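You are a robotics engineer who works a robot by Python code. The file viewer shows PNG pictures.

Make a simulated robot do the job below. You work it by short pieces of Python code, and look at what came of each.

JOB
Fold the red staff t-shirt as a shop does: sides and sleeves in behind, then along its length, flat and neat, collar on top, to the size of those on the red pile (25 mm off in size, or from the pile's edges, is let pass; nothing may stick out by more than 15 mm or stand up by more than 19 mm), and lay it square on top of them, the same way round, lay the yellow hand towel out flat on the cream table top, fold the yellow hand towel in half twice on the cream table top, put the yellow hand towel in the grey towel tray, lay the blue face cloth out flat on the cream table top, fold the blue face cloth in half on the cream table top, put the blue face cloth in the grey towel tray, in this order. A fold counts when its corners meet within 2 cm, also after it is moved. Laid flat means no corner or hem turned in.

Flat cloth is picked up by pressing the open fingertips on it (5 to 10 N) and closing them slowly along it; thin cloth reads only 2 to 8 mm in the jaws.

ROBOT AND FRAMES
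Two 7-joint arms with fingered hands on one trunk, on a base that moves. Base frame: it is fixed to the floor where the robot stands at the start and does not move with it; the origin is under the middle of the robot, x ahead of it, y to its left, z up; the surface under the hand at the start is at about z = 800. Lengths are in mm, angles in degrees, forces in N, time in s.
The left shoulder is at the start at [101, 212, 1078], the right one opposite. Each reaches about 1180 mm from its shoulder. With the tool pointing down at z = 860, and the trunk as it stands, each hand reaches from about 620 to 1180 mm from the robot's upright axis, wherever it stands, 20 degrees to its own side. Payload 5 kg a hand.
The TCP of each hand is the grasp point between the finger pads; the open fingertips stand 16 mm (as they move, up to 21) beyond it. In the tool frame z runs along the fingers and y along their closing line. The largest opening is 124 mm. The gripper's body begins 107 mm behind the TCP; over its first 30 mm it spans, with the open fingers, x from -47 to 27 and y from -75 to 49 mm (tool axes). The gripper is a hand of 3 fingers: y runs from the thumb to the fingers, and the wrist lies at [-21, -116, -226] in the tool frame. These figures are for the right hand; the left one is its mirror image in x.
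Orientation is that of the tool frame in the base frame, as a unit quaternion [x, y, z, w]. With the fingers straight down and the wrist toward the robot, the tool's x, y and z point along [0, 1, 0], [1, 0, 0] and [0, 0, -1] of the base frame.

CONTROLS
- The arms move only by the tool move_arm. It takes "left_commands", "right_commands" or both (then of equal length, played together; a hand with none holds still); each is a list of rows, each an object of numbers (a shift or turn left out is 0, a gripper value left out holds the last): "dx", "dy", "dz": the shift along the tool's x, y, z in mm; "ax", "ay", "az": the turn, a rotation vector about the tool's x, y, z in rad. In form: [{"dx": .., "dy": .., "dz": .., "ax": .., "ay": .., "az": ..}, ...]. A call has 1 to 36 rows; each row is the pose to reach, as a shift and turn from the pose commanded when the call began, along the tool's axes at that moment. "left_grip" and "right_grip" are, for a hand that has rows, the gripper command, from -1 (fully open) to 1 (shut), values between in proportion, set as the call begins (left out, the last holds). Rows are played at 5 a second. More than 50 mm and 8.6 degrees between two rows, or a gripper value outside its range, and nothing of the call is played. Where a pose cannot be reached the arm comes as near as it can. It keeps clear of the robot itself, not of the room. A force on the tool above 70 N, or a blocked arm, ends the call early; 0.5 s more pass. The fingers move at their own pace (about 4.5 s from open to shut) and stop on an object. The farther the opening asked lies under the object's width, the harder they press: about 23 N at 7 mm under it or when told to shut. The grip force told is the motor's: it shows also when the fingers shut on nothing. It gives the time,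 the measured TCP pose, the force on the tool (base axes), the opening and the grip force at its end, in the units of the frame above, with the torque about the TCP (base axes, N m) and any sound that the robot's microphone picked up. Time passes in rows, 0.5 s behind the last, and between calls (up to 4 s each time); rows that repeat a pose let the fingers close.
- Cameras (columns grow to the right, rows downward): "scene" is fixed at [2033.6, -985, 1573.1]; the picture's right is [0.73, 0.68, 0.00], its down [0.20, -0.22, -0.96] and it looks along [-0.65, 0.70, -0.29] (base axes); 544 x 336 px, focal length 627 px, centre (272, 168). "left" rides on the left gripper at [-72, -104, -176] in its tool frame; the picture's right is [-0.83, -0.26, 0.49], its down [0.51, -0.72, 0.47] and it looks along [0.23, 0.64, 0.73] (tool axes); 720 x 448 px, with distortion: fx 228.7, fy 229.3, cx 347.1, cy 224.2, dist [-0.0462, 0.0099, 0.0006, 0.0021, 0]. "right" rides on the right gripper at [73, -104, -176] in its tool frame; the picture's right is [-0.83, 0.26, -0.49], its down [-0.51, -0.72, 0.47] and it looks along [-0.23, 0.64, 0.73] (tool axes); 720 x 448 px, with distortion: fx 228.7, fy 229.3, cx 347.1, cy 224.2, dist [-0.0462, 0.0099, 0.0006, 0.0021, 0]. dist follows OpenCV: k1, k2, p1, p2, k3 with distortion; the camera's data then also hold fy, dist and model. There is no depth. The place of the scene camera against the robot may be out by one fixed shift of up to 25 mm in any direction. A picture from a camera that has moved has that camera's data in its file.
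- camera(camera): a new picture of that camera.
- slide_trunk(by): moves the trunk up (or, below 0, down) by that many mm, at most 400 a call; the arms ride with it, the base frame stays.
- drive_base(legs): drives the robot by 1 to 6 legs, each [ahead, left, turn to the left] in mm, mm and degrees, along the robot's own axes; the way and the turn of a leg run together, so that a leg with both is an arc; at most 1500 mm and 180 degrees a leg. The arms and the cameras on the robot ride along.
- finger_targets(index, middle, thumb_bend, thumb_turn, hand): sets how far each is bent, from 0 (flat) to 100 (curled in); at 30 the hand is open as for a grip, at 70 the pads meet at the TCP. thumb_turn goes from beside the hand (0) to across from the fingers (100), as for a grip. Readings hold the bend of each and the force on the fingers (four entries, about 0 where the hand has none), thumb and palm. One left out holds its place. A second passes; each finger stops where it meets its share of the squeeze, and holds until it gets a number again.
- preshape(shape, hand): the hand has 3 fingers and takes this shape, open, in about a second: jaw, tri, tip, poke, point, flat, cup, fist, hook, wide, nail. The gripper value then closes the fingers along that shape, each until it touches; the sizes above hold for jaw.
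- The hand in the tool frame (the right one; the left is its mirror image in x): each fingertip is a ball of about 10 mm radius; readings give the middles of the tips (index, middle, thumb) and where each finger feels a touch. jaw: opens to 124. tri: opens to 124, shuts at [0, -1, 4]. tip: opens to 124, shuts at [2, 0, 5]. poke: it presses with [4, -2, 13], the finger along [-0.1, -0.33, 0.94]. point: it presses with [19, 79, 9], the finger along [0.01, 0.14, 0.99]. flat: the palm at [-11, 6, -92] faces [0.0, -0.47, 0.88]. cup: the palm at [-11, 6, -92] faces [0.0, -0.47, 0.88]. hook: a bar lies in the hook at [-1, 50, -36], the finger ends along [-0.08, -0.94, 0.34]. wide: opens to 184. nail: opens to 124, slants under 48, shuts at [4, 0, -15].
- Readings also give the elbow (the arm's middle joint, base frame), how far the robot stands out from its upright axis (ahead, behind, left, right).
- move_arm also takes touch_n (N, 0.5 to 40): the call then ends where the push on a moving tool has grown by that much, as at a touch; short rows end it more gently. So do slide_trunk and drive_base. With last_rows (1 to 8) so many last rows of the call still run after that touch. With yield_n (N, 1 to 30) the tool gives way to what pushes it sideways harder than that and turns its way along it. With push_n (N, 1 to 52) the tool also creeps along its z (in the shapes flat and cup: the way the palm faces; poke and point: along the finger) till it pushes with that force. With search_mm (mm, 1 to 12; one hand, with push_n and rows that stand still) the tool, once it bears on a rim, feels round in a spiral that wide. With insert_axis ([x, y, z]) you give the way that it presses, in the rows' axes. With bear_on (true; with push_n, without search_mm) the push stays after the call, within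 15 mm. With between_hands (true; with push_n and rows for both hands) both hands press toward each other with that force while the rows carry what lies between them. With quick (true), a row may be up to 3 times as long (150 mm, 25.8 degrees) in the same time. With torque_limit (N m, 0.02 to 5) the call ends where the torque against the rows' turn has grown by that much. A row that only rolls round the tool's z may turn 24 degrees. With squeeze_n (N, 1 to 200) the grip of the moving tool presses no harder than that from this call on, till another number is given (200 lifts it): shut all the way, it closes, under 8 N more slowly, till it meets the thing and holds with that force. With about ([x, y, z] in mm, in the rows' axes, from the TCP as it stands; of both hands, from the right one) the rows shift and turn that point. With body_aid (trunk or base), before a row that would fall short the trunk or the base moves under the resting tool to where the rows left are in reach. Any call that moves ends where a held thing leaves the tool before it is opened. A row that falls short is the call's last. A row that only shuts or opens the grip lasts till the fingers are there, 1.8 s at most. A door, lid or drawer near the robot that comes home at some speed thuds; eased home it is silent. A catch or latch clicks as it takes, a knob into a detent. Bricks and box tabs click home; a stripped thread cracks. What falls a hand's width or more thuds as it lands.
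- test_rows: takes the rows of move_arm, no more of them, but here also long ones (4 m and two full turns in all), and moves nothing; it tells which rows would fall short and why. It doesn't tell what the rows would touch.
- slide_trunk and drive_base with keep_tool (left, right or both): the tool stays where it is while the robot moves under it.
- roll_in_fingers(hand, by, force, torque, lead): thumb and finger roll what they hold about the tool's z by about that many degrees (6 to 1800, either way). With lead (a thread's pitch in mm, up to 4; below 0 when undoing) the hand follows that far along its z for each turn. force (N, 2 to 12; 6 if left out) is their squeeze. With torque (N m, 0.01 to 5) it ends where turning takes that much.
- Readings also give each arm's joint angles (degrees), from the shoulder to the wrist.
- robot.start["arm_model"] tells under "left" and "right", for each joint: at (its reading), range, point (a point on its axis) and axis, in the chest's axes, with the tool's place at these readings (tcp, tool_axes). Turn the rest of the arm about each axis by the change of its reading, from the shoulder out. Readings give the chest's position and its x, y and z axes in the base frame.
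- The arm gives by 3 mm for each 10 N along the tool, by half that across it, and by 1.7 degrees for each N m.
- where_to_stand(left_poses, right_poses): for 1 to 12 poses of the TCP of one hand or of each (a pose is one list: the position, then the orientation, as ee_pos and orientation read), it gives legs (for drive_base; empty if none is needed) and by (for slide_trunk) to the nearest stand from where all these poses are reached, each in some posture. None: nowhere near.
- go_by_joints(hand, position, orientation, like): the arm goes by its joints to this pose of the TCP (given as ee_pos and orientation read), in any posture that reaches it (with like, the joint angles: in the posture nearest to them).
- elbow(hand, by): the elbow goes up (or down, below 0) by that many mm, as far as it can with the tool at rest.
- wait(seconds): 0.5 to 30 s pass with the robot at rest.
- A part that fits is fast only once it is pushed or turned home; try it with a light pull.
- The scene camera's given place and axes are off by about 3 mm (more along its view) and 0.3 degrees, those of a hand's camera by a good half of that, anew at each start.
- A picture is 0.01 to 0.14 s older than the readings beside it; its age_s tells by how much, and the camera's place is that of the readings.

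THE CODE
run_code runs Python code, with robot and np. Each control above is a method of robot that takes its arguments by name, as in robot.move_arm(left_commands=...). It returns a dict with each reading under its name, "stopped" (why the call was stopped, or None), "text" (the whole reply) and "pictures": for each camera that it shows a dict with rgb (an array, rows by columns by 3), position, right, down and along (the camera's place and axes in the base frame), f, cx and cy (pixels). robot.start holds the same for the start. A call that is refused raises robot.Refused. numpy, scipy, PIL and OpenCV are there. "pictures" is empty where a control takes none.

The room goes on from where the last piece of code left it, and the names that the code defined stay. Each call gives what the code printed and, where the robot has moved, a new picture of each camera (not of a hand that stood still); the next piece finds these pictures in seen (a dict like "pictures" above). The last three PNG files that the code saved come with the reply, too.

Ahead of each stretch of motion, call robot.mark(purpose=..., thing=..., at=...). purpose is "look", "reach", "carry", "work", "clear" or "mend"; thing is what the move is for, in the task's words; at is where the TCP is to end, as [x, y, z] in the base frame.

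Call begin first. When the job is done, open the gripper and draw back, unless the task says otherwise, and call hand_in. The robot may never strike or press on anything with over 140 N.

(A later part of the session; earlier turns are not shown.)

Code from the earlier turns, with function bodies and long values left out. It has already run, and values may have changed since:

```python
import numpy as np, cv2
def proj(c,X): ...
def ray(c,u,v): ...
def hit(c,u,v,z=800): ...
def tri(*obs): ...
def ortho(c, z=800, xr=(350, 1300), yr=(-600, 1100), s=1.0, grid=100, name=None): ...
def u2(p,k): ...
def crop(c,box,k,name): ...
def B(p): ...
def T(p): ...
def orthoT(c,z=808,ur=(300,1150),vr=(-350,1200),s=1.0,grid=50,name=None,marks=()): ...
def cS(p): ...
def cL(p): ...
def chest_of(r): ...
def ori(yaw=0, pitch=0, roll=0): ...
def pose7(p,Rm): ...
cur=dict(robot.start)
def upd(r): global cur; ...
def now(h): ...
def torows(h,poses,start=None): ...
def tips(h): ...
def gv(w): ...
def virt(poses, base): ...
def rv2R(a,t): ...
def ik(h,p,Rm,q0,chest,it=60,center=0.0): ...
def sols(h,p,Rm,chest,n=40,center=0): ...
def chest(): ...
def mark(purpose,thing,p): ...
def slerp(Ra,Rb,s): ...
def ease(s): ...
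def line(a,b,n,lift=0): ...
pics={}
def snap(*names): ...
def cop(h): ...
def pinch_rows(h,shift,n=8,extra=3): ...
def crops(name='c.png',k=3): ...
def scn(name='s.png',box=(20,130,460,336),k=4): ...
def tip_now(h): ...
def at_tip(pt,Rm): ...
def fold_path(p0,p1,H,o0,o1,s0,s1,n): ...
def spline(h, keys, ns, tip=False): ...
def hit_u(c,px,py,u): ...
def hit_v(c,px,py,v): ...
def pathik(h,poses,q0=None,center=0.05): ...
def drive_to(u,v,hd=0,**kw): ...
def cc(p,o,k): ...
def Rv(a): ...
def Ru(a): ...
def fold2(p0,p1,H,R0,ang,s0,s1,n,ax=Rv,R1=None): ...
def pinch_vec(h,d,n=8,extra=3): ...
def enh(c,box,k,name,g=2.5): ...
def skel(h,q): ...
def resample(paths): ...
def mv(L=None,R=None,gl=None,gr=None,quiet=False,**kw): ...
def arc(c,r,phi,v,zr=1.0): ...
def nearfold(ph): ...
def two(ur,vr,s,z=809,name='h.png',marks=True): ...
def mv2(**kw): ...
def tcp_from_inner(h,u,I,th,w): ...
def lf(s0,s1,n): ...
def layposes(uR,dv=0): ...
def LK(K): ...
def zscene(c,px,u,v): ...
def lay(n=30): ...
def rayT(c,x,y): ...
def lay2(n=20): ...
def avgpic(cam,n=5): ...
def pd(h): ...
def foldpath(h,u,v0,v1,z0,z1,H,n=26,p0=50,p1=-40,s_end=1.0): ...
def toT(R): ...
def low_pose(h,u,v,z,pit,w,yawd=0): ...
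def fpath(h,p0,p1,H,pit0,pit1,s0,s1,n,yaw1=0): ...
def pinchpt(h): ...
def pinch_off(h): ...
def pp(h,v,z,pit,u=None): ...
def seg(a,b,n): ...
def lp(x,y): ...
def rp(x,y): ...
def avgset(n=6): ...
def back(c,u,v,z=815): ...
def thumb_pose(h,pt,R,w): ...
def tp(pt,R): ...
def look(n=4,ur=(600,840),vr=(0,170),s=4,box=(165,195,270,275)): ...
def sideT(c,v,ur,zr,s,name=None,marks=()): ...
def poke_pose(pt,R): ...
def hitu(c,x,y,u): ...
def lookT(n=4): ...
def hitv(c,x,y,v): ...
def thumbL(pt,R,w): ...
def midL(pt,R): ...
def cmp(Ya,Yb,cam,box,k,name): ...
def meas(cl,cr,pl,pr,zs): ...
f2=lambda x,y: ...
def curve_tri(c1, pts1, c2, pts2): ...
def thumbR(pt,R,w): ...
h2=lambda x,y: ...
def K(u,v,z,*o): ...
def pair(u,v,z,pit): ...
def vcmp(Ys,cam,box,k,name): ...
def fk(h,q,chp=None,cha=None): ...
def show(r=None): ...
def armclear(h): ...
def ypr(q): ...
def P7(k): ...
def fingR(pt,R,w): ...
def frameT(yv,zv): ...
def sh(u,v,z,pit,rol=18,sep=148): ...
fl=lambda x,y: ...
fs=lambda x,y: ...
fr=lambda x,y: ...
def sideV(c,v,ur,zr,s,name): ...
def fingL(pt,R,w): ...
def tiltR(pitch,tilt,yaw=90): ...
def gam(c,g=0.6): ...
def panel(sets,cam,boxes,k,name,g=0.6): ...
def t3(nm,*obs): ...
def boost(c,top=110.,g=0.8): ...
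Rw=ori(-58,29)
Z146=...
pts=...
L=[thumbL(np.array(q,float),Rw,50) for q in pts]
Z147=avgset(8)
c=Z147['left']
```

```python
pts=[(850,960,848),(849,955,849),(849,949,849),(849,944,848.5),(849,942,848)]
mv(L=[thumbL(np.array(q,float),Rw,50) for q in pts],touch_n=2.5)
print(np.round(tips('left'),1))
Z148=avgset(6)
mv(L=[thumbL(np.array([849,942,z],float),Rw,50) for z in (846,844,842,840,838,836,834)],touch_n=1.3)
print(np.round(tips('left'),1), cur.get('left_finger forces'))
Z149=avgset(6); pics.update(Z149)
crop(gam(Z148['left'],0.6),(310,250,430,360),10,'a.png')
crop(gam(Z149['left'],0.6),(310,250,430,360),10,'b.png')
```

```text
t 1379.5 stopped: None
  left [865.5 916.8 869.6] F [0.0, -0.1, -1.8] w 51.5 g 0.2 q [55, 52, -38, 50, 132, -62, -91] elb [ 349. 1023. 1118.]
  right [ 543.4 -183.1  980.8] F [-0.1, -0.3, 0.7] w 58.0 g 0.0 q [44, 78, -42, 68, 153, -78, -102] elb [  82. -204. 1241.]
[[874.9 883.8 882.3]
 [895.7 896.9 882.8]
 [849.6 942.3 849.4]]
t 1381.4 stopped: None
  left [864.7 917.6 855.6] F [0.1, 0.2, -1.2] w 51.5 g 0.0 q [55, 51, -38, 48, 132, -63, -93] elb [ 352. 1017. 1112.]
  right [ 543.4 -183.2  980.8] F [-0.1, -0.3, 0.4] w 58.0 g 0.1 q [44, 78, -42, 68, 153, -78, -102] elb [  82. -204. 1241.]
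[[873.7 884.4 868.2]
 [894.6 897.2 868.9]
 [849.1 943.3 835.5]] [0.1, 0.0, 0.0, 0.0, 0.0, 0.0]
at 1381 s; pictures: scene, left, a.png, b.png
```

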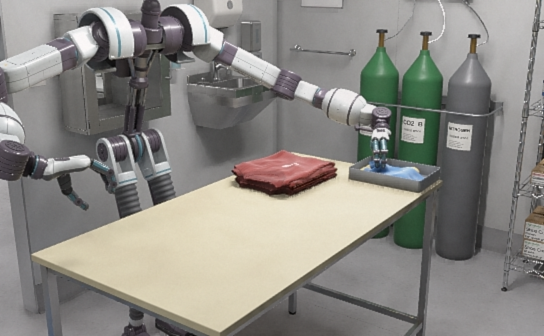

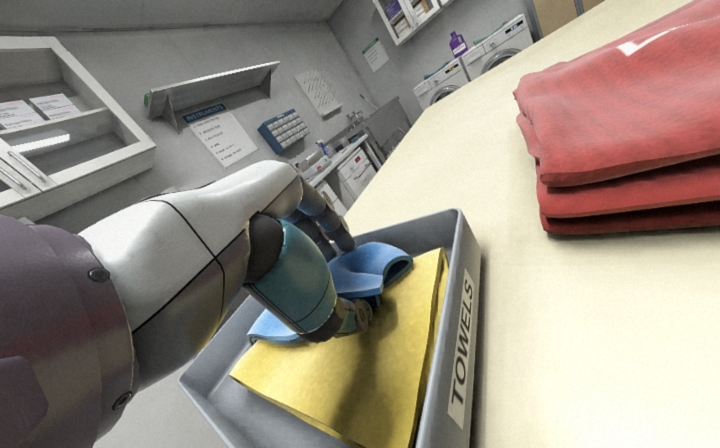

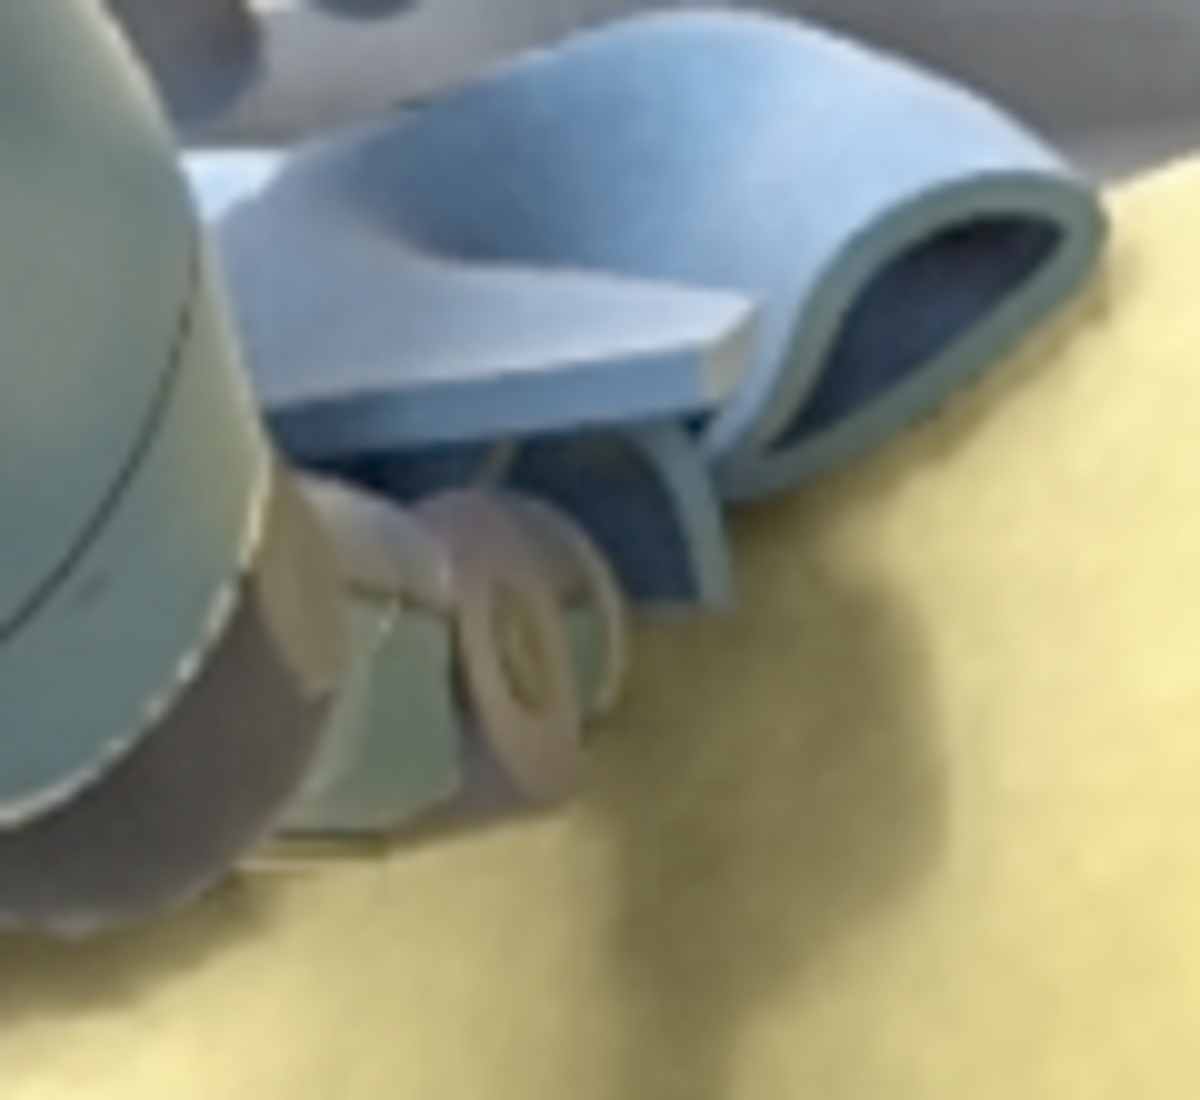

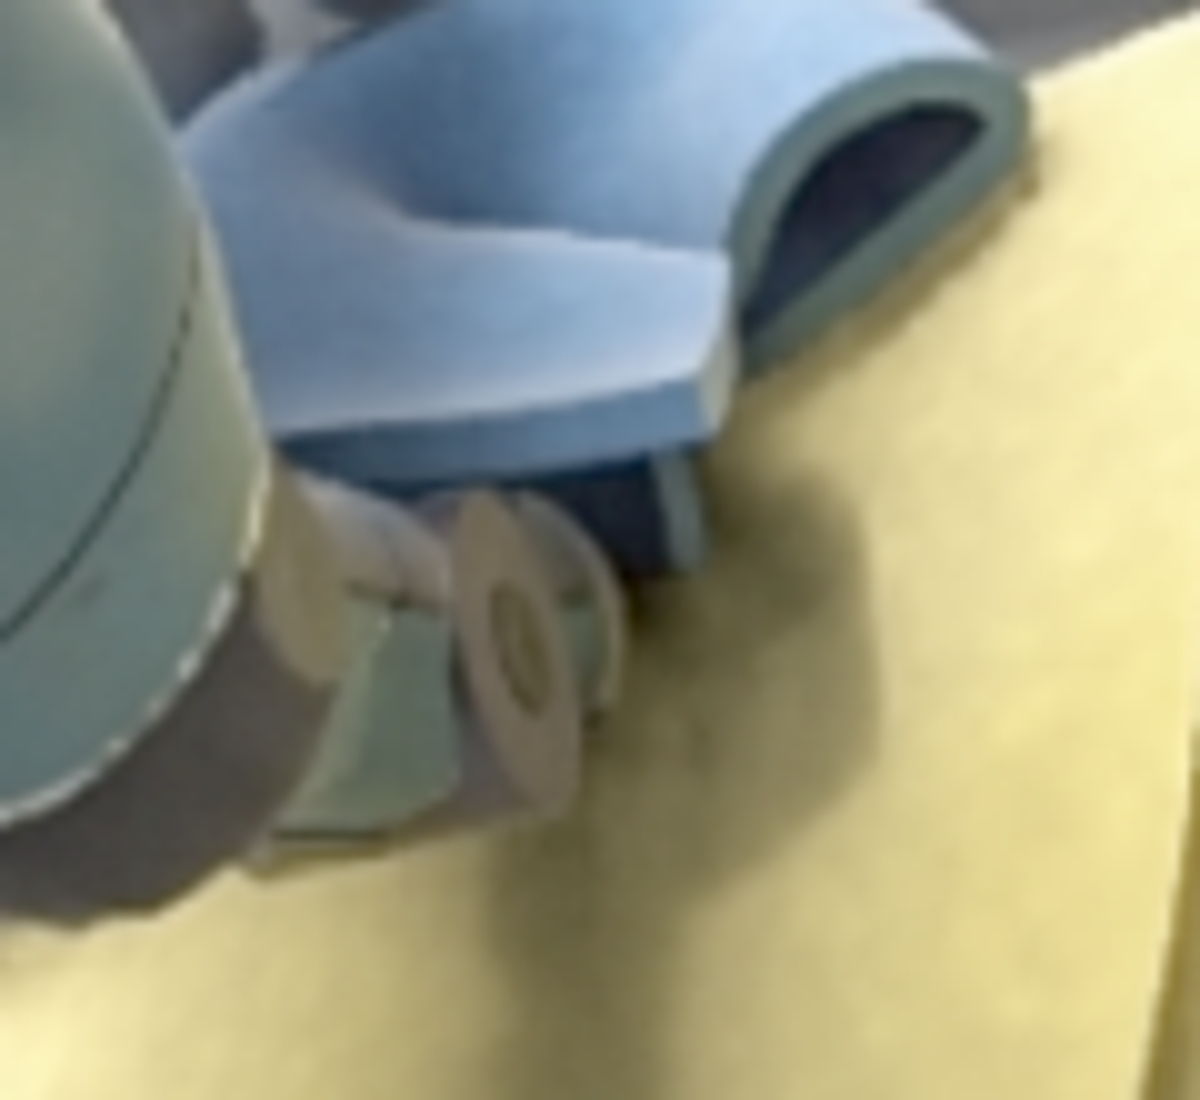

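```python
def hitu(c,x,y,u):
    a=T(hit(c,x,y,800)); b=T(hit(c,x,y,900)); s=(u-a[0])/(b[0]-a[0]); return (a+s*(b-a)).round(1)
for nm,c,ps in [('148',Z148['left'],[(381.5,310.5),(380.5,302),(378,296.5),(374,293.5)]),('149',Z149['left'],[(379,307),(378.5,301),(377,296)])]:
    tip=T(hit(c,*ps[0],828)); print(nm,'tip',tip.round(1))
    for q in ps[1:]: print('   ',hitu(c,*q,tip[0]),hitu(c,*q,tip[0]-4))
c=Z149['left']
print('loop end',T(hit(c,411,262,836)).round(1),'valley',T(hit(c,384,286,830)).round(1))
```

```text
148 tip [846.8 927.1 828. ]
    [846.8 922.  833.5] [842.8 925.1 837.5]
    [846.8 920.4 839.1] [842.8 923.5 843. ]
    [846.8 921.9 845.1] [842.8 924.9 848.8]
149 tip [837.1 934.6 828. ]
    [837.1 931.  831.3] [833.1 934.1 835.3]
    [837.1 928.9 835.2] [833.1 932.1 839. ]
loop end [814.8 893.1 836. ] valley [839.6 913.6 830. ]
at 1381 s; pictures: none, as the robot has not moved
```

```python
pts=[(848,945,841),(846,945,849),(845,942,856),(844,937,860),(843,932,858),(843,929,853),(843,926,848),(843,924,844),(843,923,841),(843,922,838),(843,922,835),(843,922,833)]
L=[thumbL(np.array(q,float),ori(-58,29+min(i,4)),50) for i,q in enumerate(pts)]
t=robot.test_rows(left_commands=torows('left',L))['text']; print(t[:60])
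if t.startswith('every'):
    mv(L=L,touch_n=1.6)
    print(np.round(tips('left'),1)); print(armclear('left'))
    Z150=avgset(6); pics.update(Z150)
    crop(gam(Z150['left'],0.55),(310,250,430,360),10,'b.png')
```

```text
every row is in reach
left fingertips at the last pose, as n
t 1385.0 stopped: stopped in row 12 (left hand): the force on the tool changed by as much as was asked; the commanded pose now lies on the row's line, as far along as the tool got
  left [858.1 898.9 858.8] F [0.0, 1.0, 0.1] w 50.4 g 0.0 q [52, 51, -36, 51, 135, -62, -94] elb [ 339. 1019. 1102.]
  right [ 543.2 -183.1  980.6] F [-0.1, -0.3, 0.6] w 58.0 g 0.0 q [44, 77, -42, 68, 153, -78, -102] elb [  82. -204. 1241.]
!! stopped in row 12 (left hand): the force on the tool changed by as much as was asked; the commanded pose now lies on the row's line, as far along as the tool got []
[[866.8 866.6 873.5]
 [887.7 879.4 874. ]
 [843.7 922.  837. ]]
[([340.0, 1020.0], 1042), ([487.0, 1047.0], 989), ([571.0, 1062.0], 966), ([642.0, 1075.0], 953), ([760.0, 1096.0], 930)]
at 1385 s; pictures: scene, left, b.png
```

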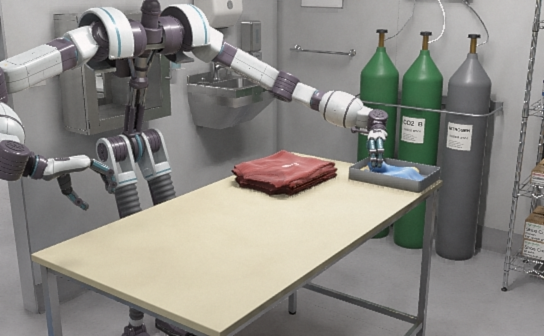

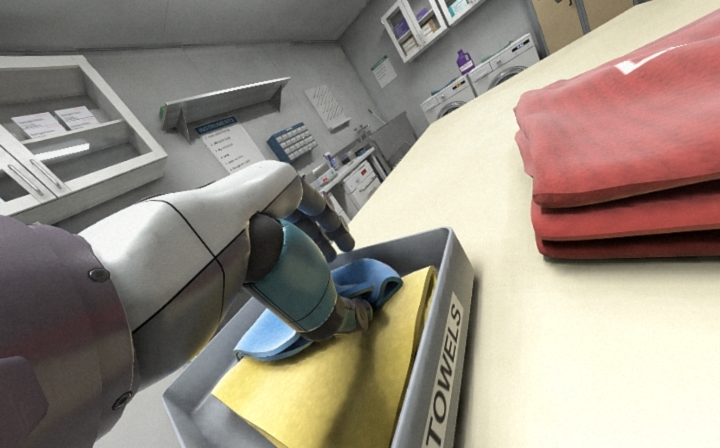

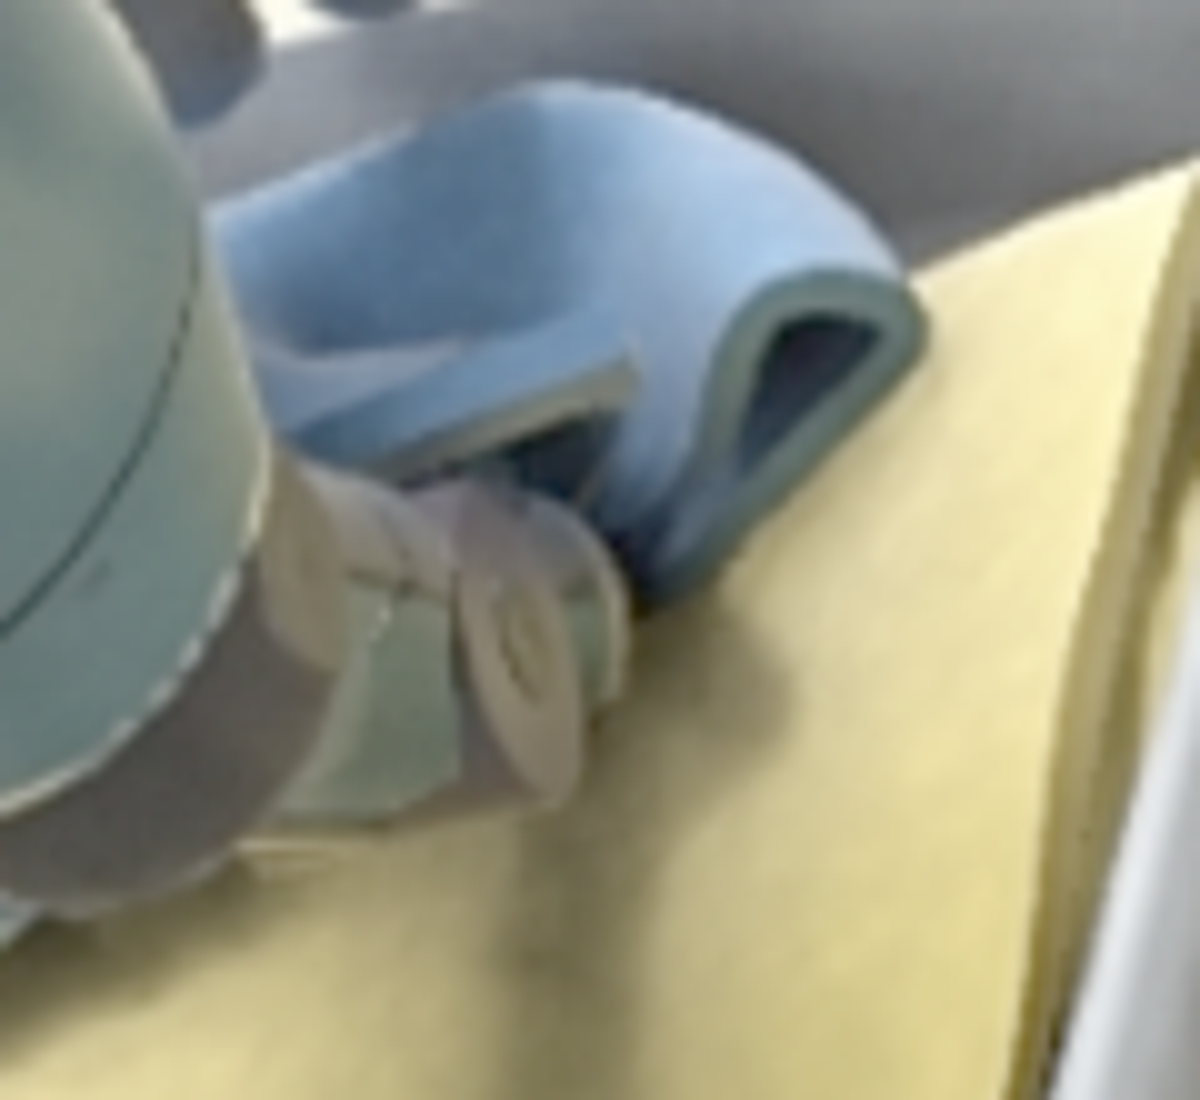

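```python
t0=np.array(tips('left'))[2]
Rw=ori(-58,33)
p,_=now('left')
L=[(p+np.array([du,dv,0]),Rw) for du,dv in [(-2,3),(-5,7),(-8,11),(-11,15),(-13,18)]]
mv(L=L,touch_n=4)
print(np.round(tips('left'),1))
Z151=avgset(6); pics.update(Z151)
crop(gam(Z151['left'],0.55),(300,240,440,370),9,'b.png')
```

```text
t 1386.5 stopped: None
  left [845.1 916.  858.6] F [0.3, -0.3, -1.4] w 51.1 g 0.0 q [50, 52, -34, 51, 136, -62, -95] elb [ 329. 1029. 1104.]
  right [ 543.4 -183.2  980.8] F [0.0, -0.4, 0.6] w 58.0 g 0.1 q [44, 78, -42, 68, 153, -78, -102] elb [  82. -204. 1241.]
[[853.8 883.7 873.4]
 [874.6 896.6 873.9]
 [829.3 939.8 835.6]]
at 1387 s; pictures: scene, left, b.png
```

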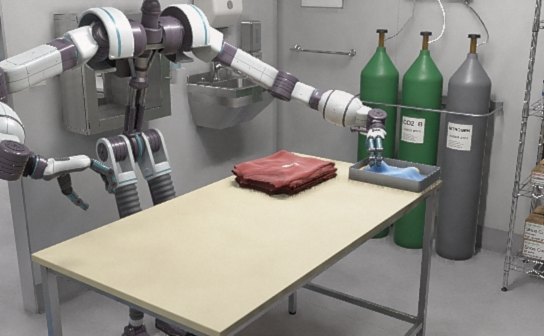

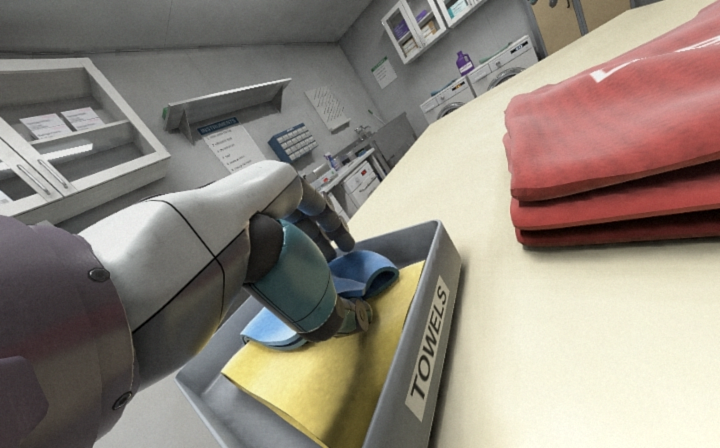

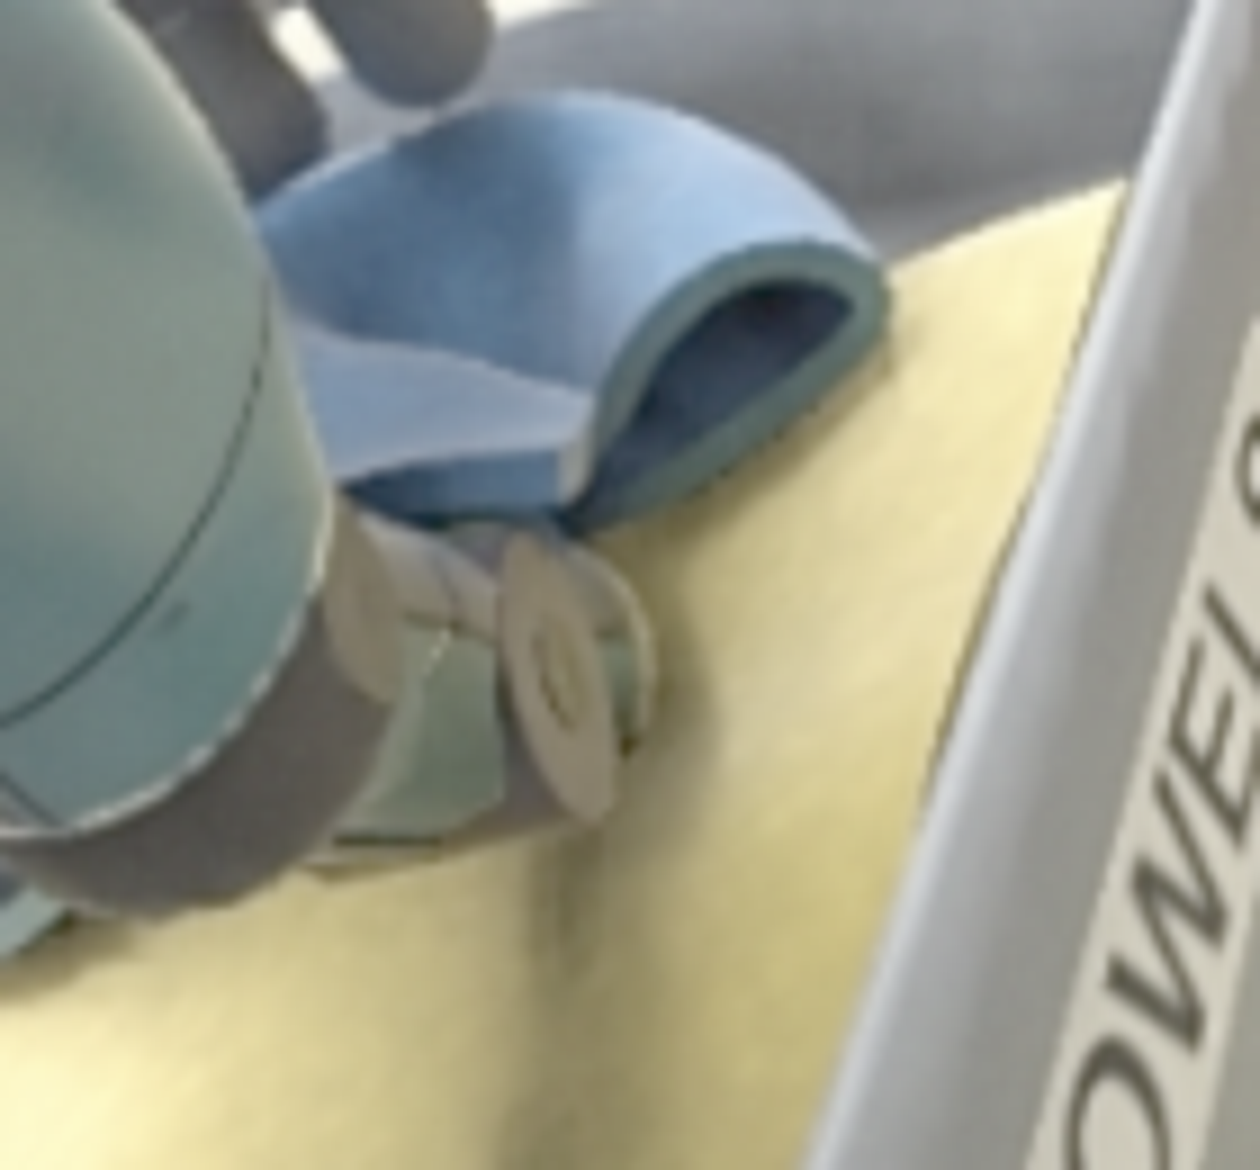

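```python
pts=[(826,945,840),(823,955,846),(823,970,856),(830,988,866),(842,1002,872),(852,1008,874)]
L=[thumbL(np.array(q,float),ori(-58,33-i),50) for i,q in enumerate(pts)]
t=robot.test_rows(left_commands=torows('left',L))['text']; print(t[:60])
if t.startswith('every'):
    mv(L=L,touch_n=3)
    Z152=avgset(8); pics.update(Z152)
    print(T(np.array(Z152['left']['position'])).round(0))
    crop(gam(Z152['left'],0.6),(320,230,480,360),8,'b.png')
    orthoT(gam(Z152['left'],0.8),z=828,ur=(740,1080),vr=(830,1070),s=3.6,grid=20,name='a.png')
    crop(Z152['scene'],(330,120,460,205),9,'c.png')
```

```text
every row is in reach
left fingertips at the last pose, as n
t 1390.6 stopped: None
  left [867.9 983.4 894.2] F [0.3, -0.2, -1.6] w 50.9 g 0.2 q [61, 51, -37, 38, 129, -72, -94] elb [ 373. 1017. 1139.]
  right [ 543.5 -183.2  980.8] F [0.0, -0.3, 0.5] w 58.0 g 0.0 q [44, 78, -42, 68, 153, -78, -102] elb [  82. -204. 1241.]
[ 714. 1094. 1001.]
at 1391 s; pictures: scene, left, b.png, a.png, c.png
```

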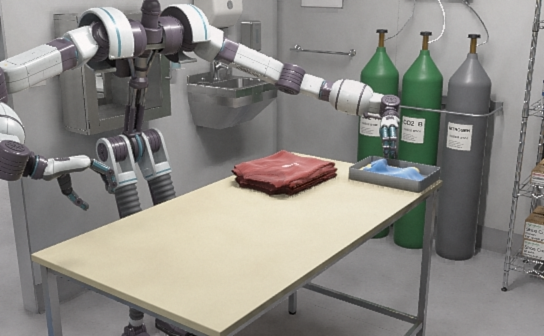

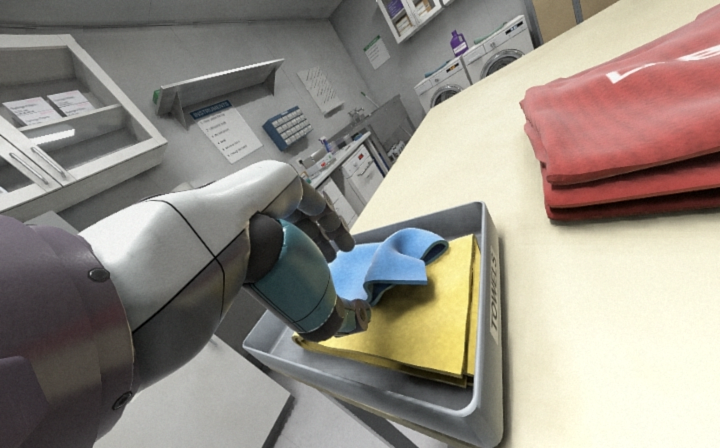

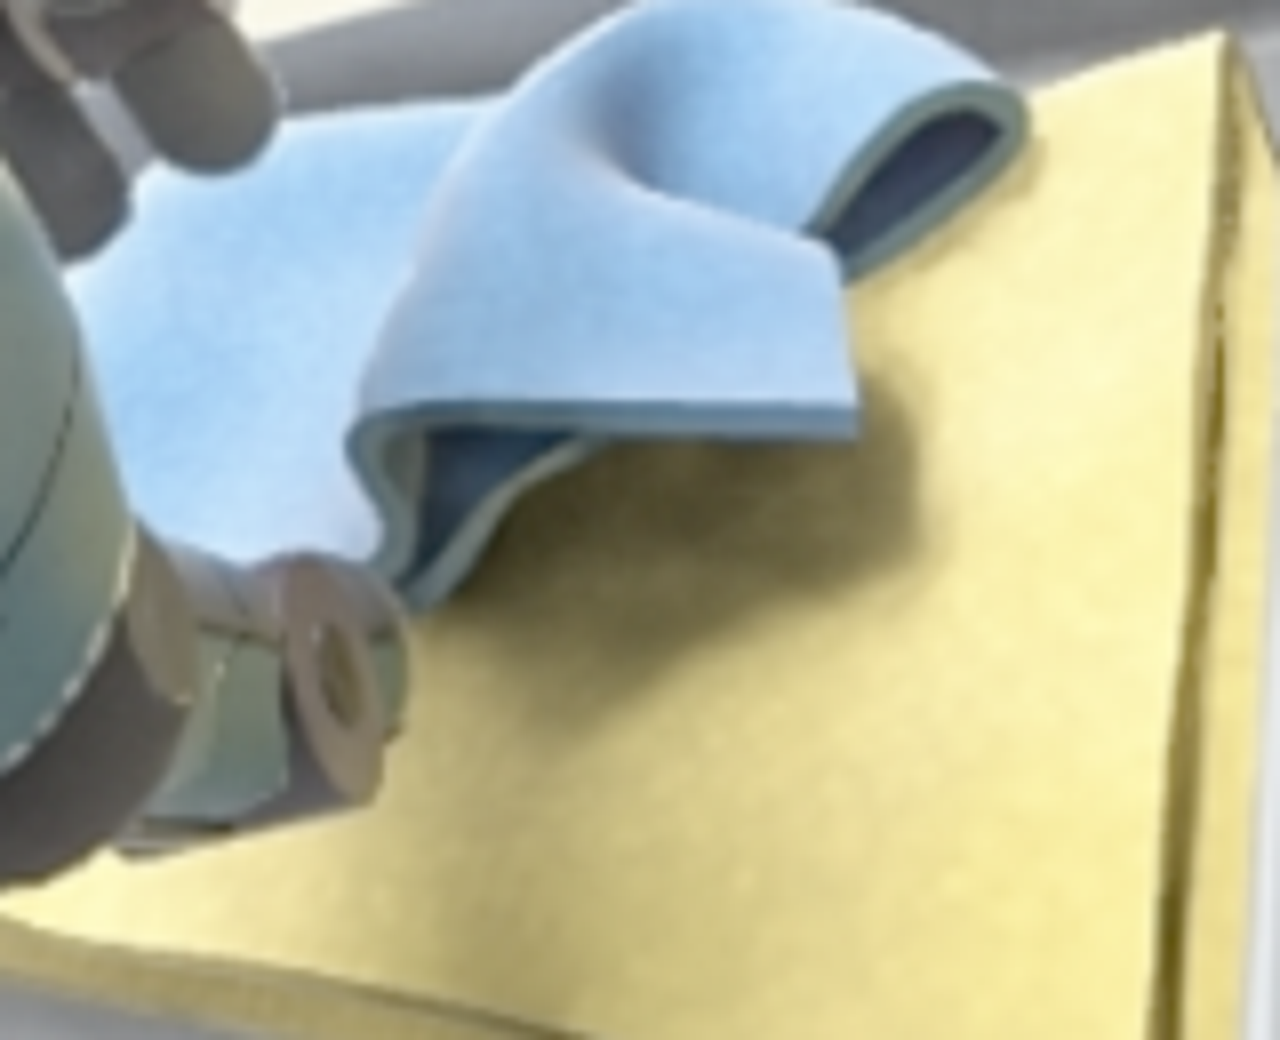

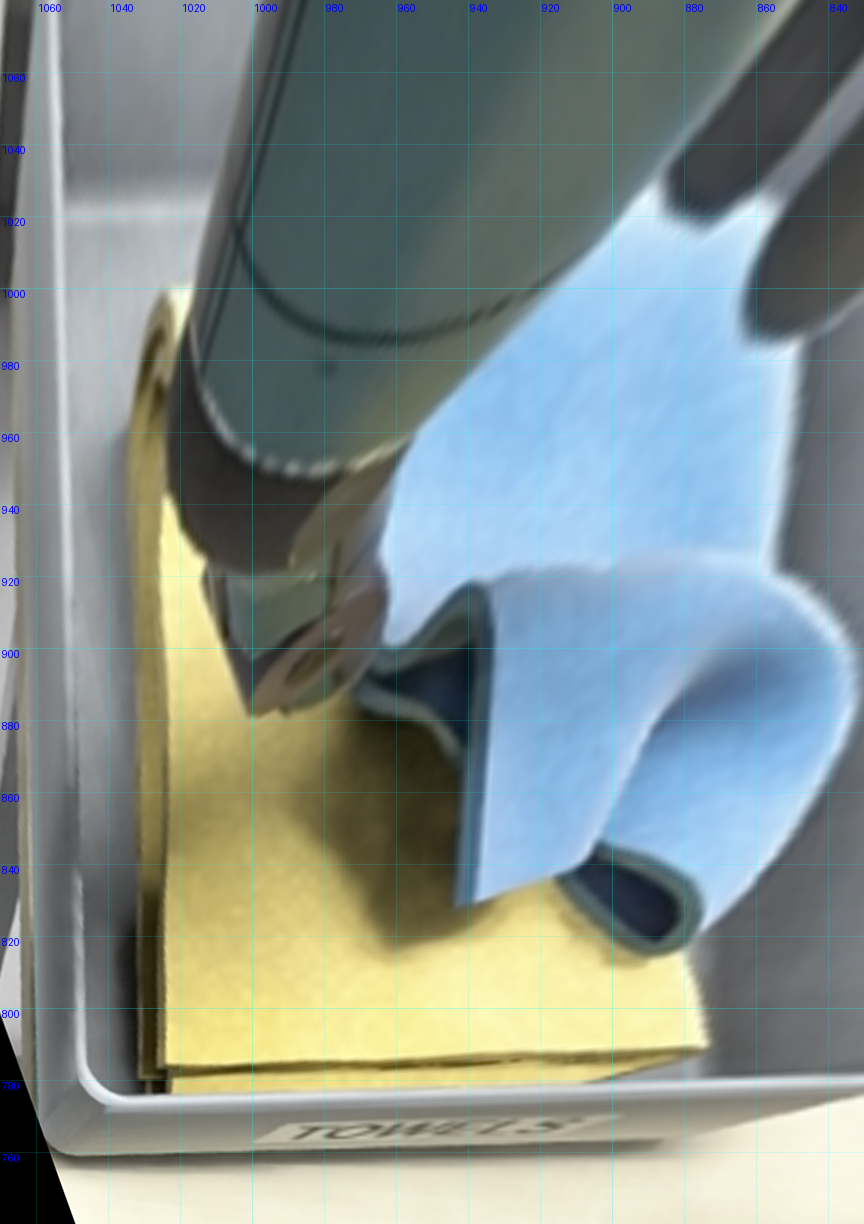

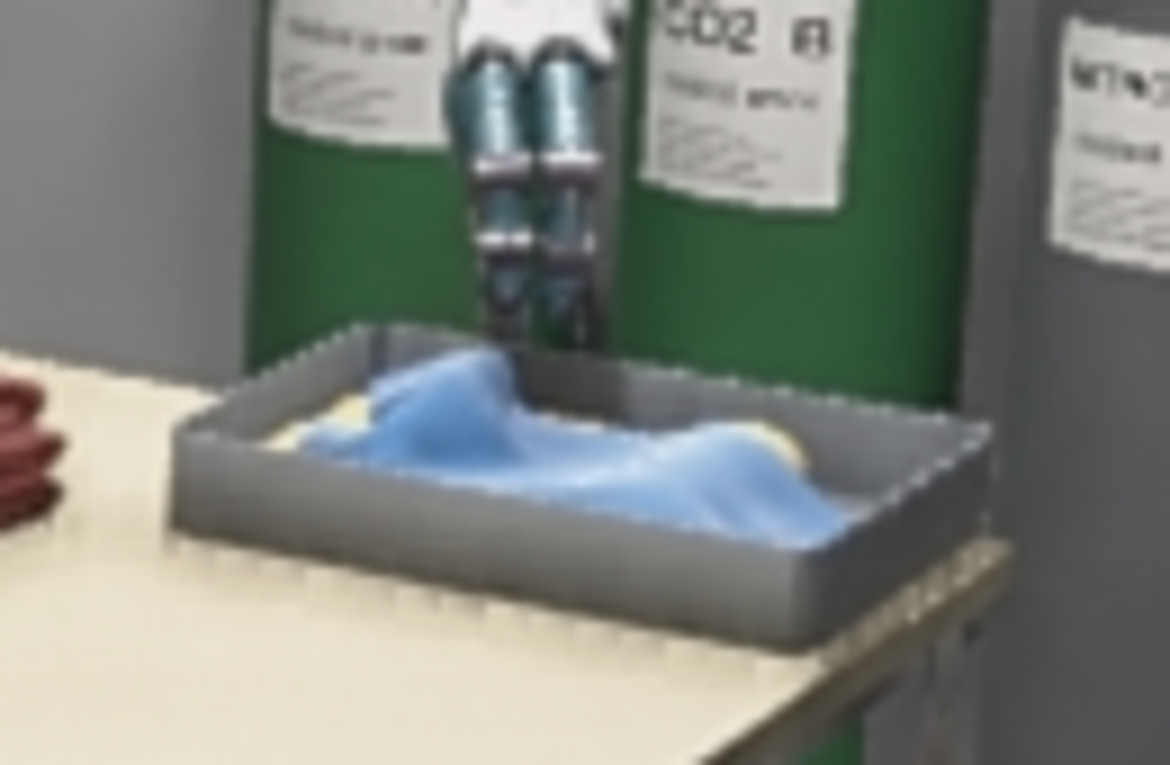

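```python
for yaw,pt in [(-90,10),(-100,10),(-105,5)]:
    L=spline('left',[K(855,945,915,(yaw-58)/2,(pt+28)/2),K(832,892,900,yaw,pt)],[5,5])
    print(yaw,robot.test_rows(left_commands=torows('left',L+[K(832,890,842,yaw,pt)]))['text'][:150].replace('\n',' '))
print(T(np.array(cur['chest_position'])).round(0) if 'chest_position' in cur else [k for k in cur if 'chest' in k or 'base' in k])
```

```text
-90 every row is in reach left fingertips at the last pose, as now bent (base frame): [[709.0, 951.0, 843.0], [733.0, 954.0, 843.0], [710.0, 1021.0, 833.0
-100 every row is in reach left fingertips at the last pose, as now bent (base frame): [[703.0, 952.0, 843.0], [727.0, 951.0, 843.0], [716.0, 1021.0, 833.0
-105 every row is in reach left fingertips at the last pose, as now bent (base frame): [[700.0, 954.0, 840.0], [724.0, 950.0, 840.0], [719.0, 1022.0, 836.0
['chest position', 'chest axes']
at 1391 s; pictures: scene
```

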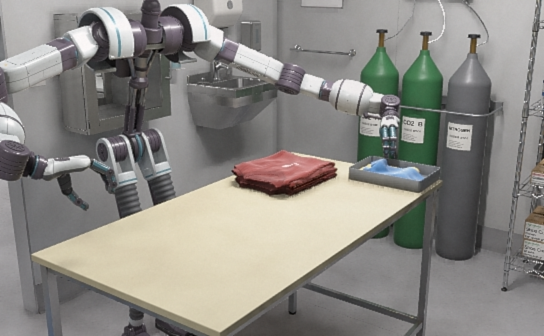

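```python
L=spline('left',[K(858,945,915,-79,19),K(845,885,905,-100,10)],[5,5])
assert robot.test_rows(left_commands=torows('left',L))['text'].startswith('every')
mark('mend','blue face cloth',np.array([832,890,842]))
mv(L=L,gl=gv(30))
print(np.round(tips('left'),1)); print(armclear('left'))
Z153=avgset(8); pics.update(Z153)
print(T(np.array(Z153['left']['position'])).round(0))
orthoT(gam(Z153['left'],0.8),z=840,ur=(750,980),vr=(830,1050),s=4.6,grid=20,name='a.png')
```

```text
t 1393.0 stopped: None
  left [844.5 884.8 905. ] F [0.0, 0.0, -1.3] w 30.6 g 0.0 q [78, 42, -54, 33, 110, -97, -108] elb [ 465.  943. 1185.]
  right [ 543.4 -183.1  980.8] F [0.0, -0.6, 0.7] w 58.0 g 0.1 q [44, 77, -42, 68, 153, -78, -102] elb [  82. -204. 1241.]
[[831.  862.8 903.2]
 [855.1 856.3 905.5]
 [848.8 908.8 897.6]]
[([465.0, 943.0], 1125), ([615.0, 974.0], 1086), ([700.0, 991.0], 1071), ([773.0, 1006.0], 1065), ([892.0, 1031.0], 1053)]
[ 796. 1029. 1061.]
at 1393 s; pictures: scene, left, a.png
```

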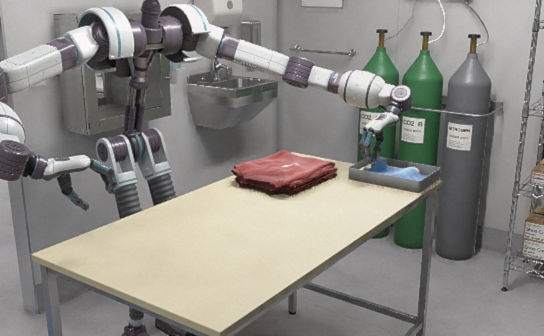

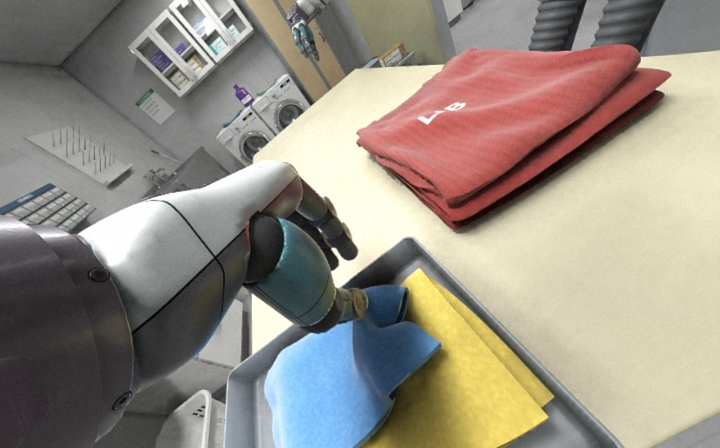

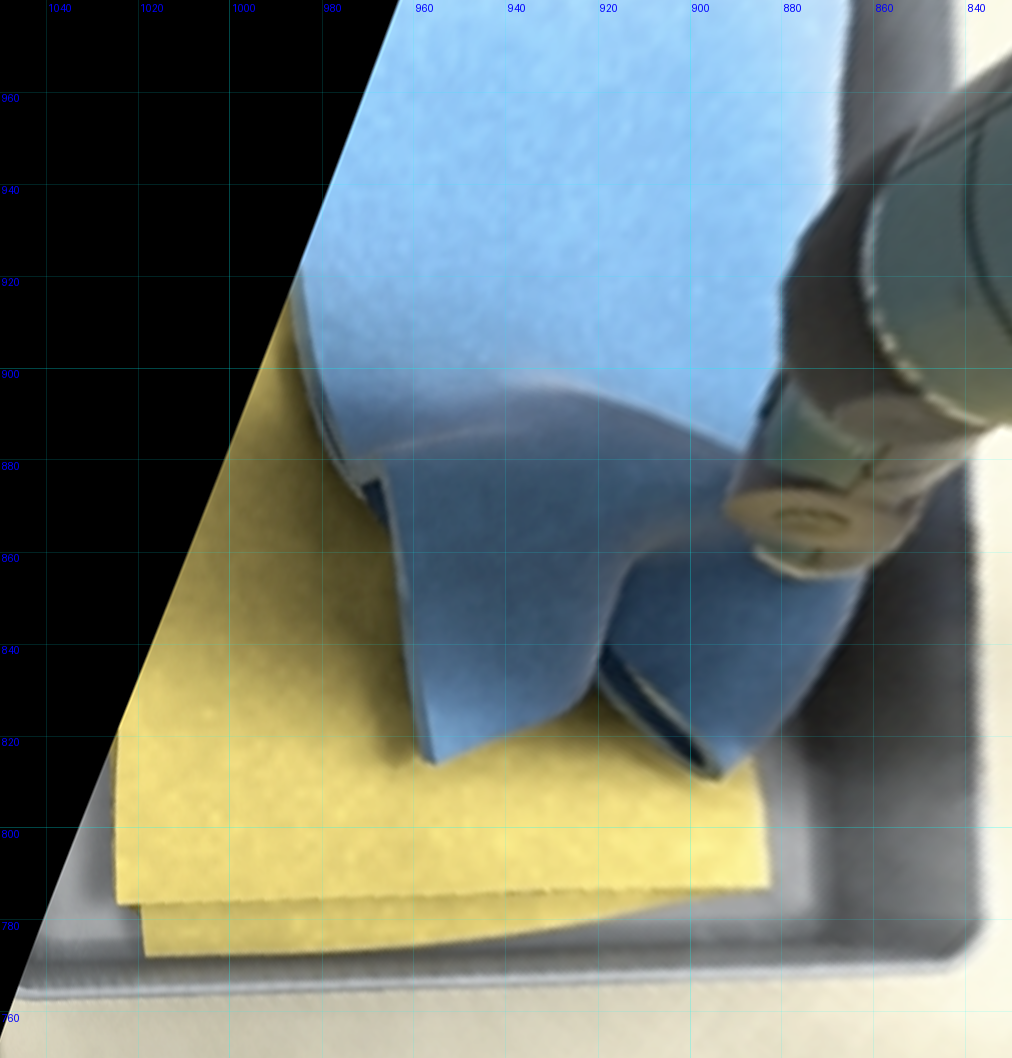

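```python
Rg=ori(-105,5)
L=spline('left',[K(836,892,880,-105,5)],[4])+[K(835,893,z,-105,5) for z in (872,865,859,854,850,847,844,841,838)]
assert robot.test_rows(left_commands=torows('left',L))['text'].startswith('every')
mv(L=L[:4],gl=gv(15))
mv(L=L[4:],touch_n=1.6)
print(np.round(tips('left'),1), cur.get('left_finger forces'))
Z154=avgset(6); pics.update(Z154)
crop(gam(Z154['left'],0.6),(280,200,480,400),6,'b.png')
```

```text
t 1394.3 stopped: None
  left [836.4 891.8 880.7] F [0.0, 0.1, -1.1] w 18.4 g 0.0 q [78, 41, -56, 34, 106, -97, -112] elb [ 465.  941. 1181.]
  right [ 543.5 -183.1  980.9] F [0.0, -0.5, 0.6] w 58.0 g 0.1 q [44, 77, -42, 68, 153, -78, -102] elb [  82. -204. 1241.]
t 1396.4 stopped: stopped in row 7 (left hand): the force on the tool changed by as much as was asked; the commanded pose now lies on the row's line, as far along as the tool got
  left [834.8 893.2 850.1] F [-0.1, -0.1, -0.7] w 13.5 g 0.0 q [77, 39, -56, 30, 104, -96, -115] elb [ 470.  926. 1171.]
  right [ 543.3 -183.1  980.7] F [-0.2, -0.3, 0.3] w 58.0 g 0.1 q [44, 77, -42, 68, 153, -78, -102] elb [  82. -204. 1241.]
!! stopped in row 7 (left hand): the force on the tool changed by as much as was asked; the commanded pose now lies on the row's line, as far along as the tool got []
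[[823.1 878.7 846.8]
 [845.6 873.  846.7]
 [838.7 910.  844.6]] [0.0, 0.0, 0.1, 0.0, 0.0, 0.1]
at 1396 s; pictures: scene, left, b.png
```

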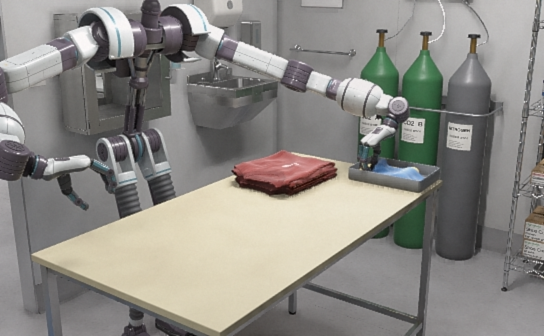

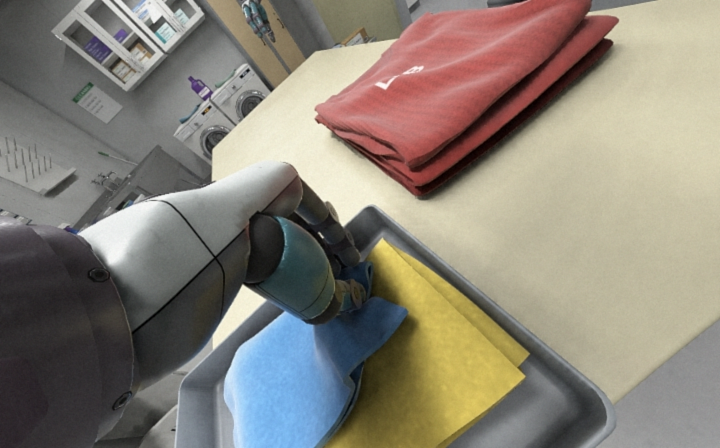

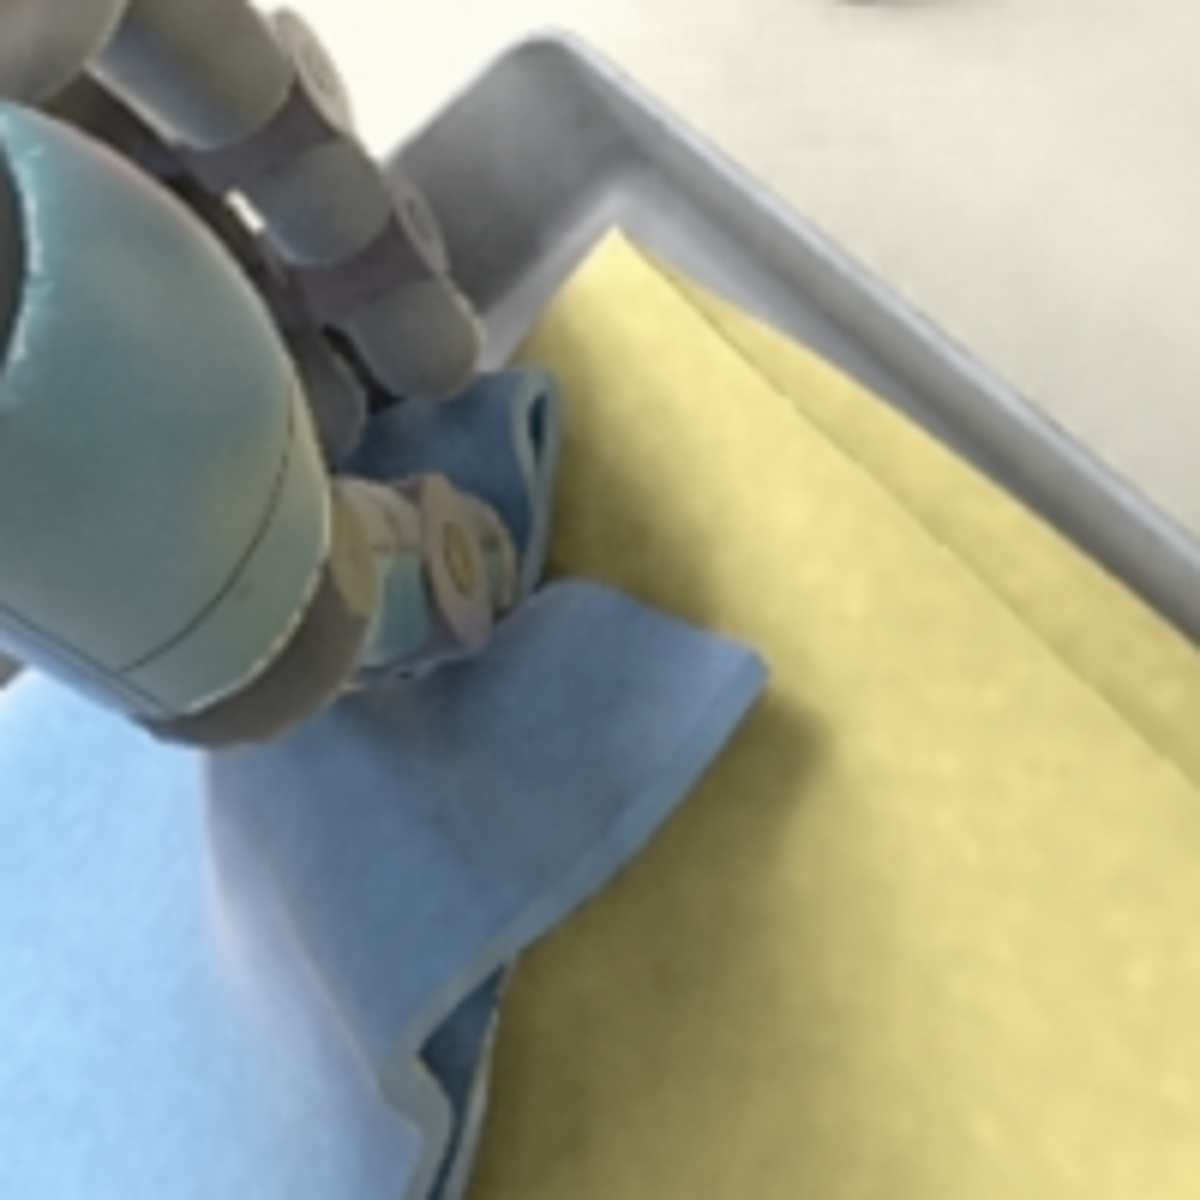

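```python
t0=np.array(tips('left'))[2]
L=[thumbL(t0+np.array([0,0,dz]),ori(-105,pt),w) for dz,pt,w in [(-0.5,1,14),(-1,-3,13),(-1,-6,12)]]
mv(L=L,touch_n=4)
p,_=now('left'); Rg=ori(-105,-6)
mv(L=[(p,Rg)]*8,gl=1)
print(np.round(tips('left'),1), pd('left'))
Z155=avgset(6); pics.update(Z155)
crop(gam(Z155['left'],0.6),(280,200,480,400),6,'b.png')
```

```text
t 1397.6 stopped: None
  left [833.2 892.6 846.9] F [0.5, 1.1, 1.6] w 14.2 g 0.1 q [74, 44, -58, 45, 99, -88, -105] elb [ 441.  963. 1167.]
  right [ 543.  -183.   980.7] F [0.1, -0.4, 0.8] w 58.0 g 0.0 q [44, 77, -42, 68, 153, -78, -102] elb [  83. -204. 1241.]
  >> left_touch: [-, [19.0, 47.8, -10.0], -]
t 1399.4 stopped: None
  left [833.9 893.2 846.3] F [0.4, -0.4, -0.2] w 0.0 g 14.0 q [74, 44, -58, 44, 98, -89, -106] elb [ 445.  960. 1168.]
  right [ 543.4 -183.2  980.7] F [0.0, -0.4, 0.7] w 58.0 g 0.2 q [44, 77, -42, 68, 153, -78, -102] elb [  82. -204. 1241.]
[[824.2 889.1 840.5]
 [847.6 887.3 842. ]
 [836.1 896.9 843.8]] [14.6 15.1]
at 1399 s; pictures: scene, left, b.png
```

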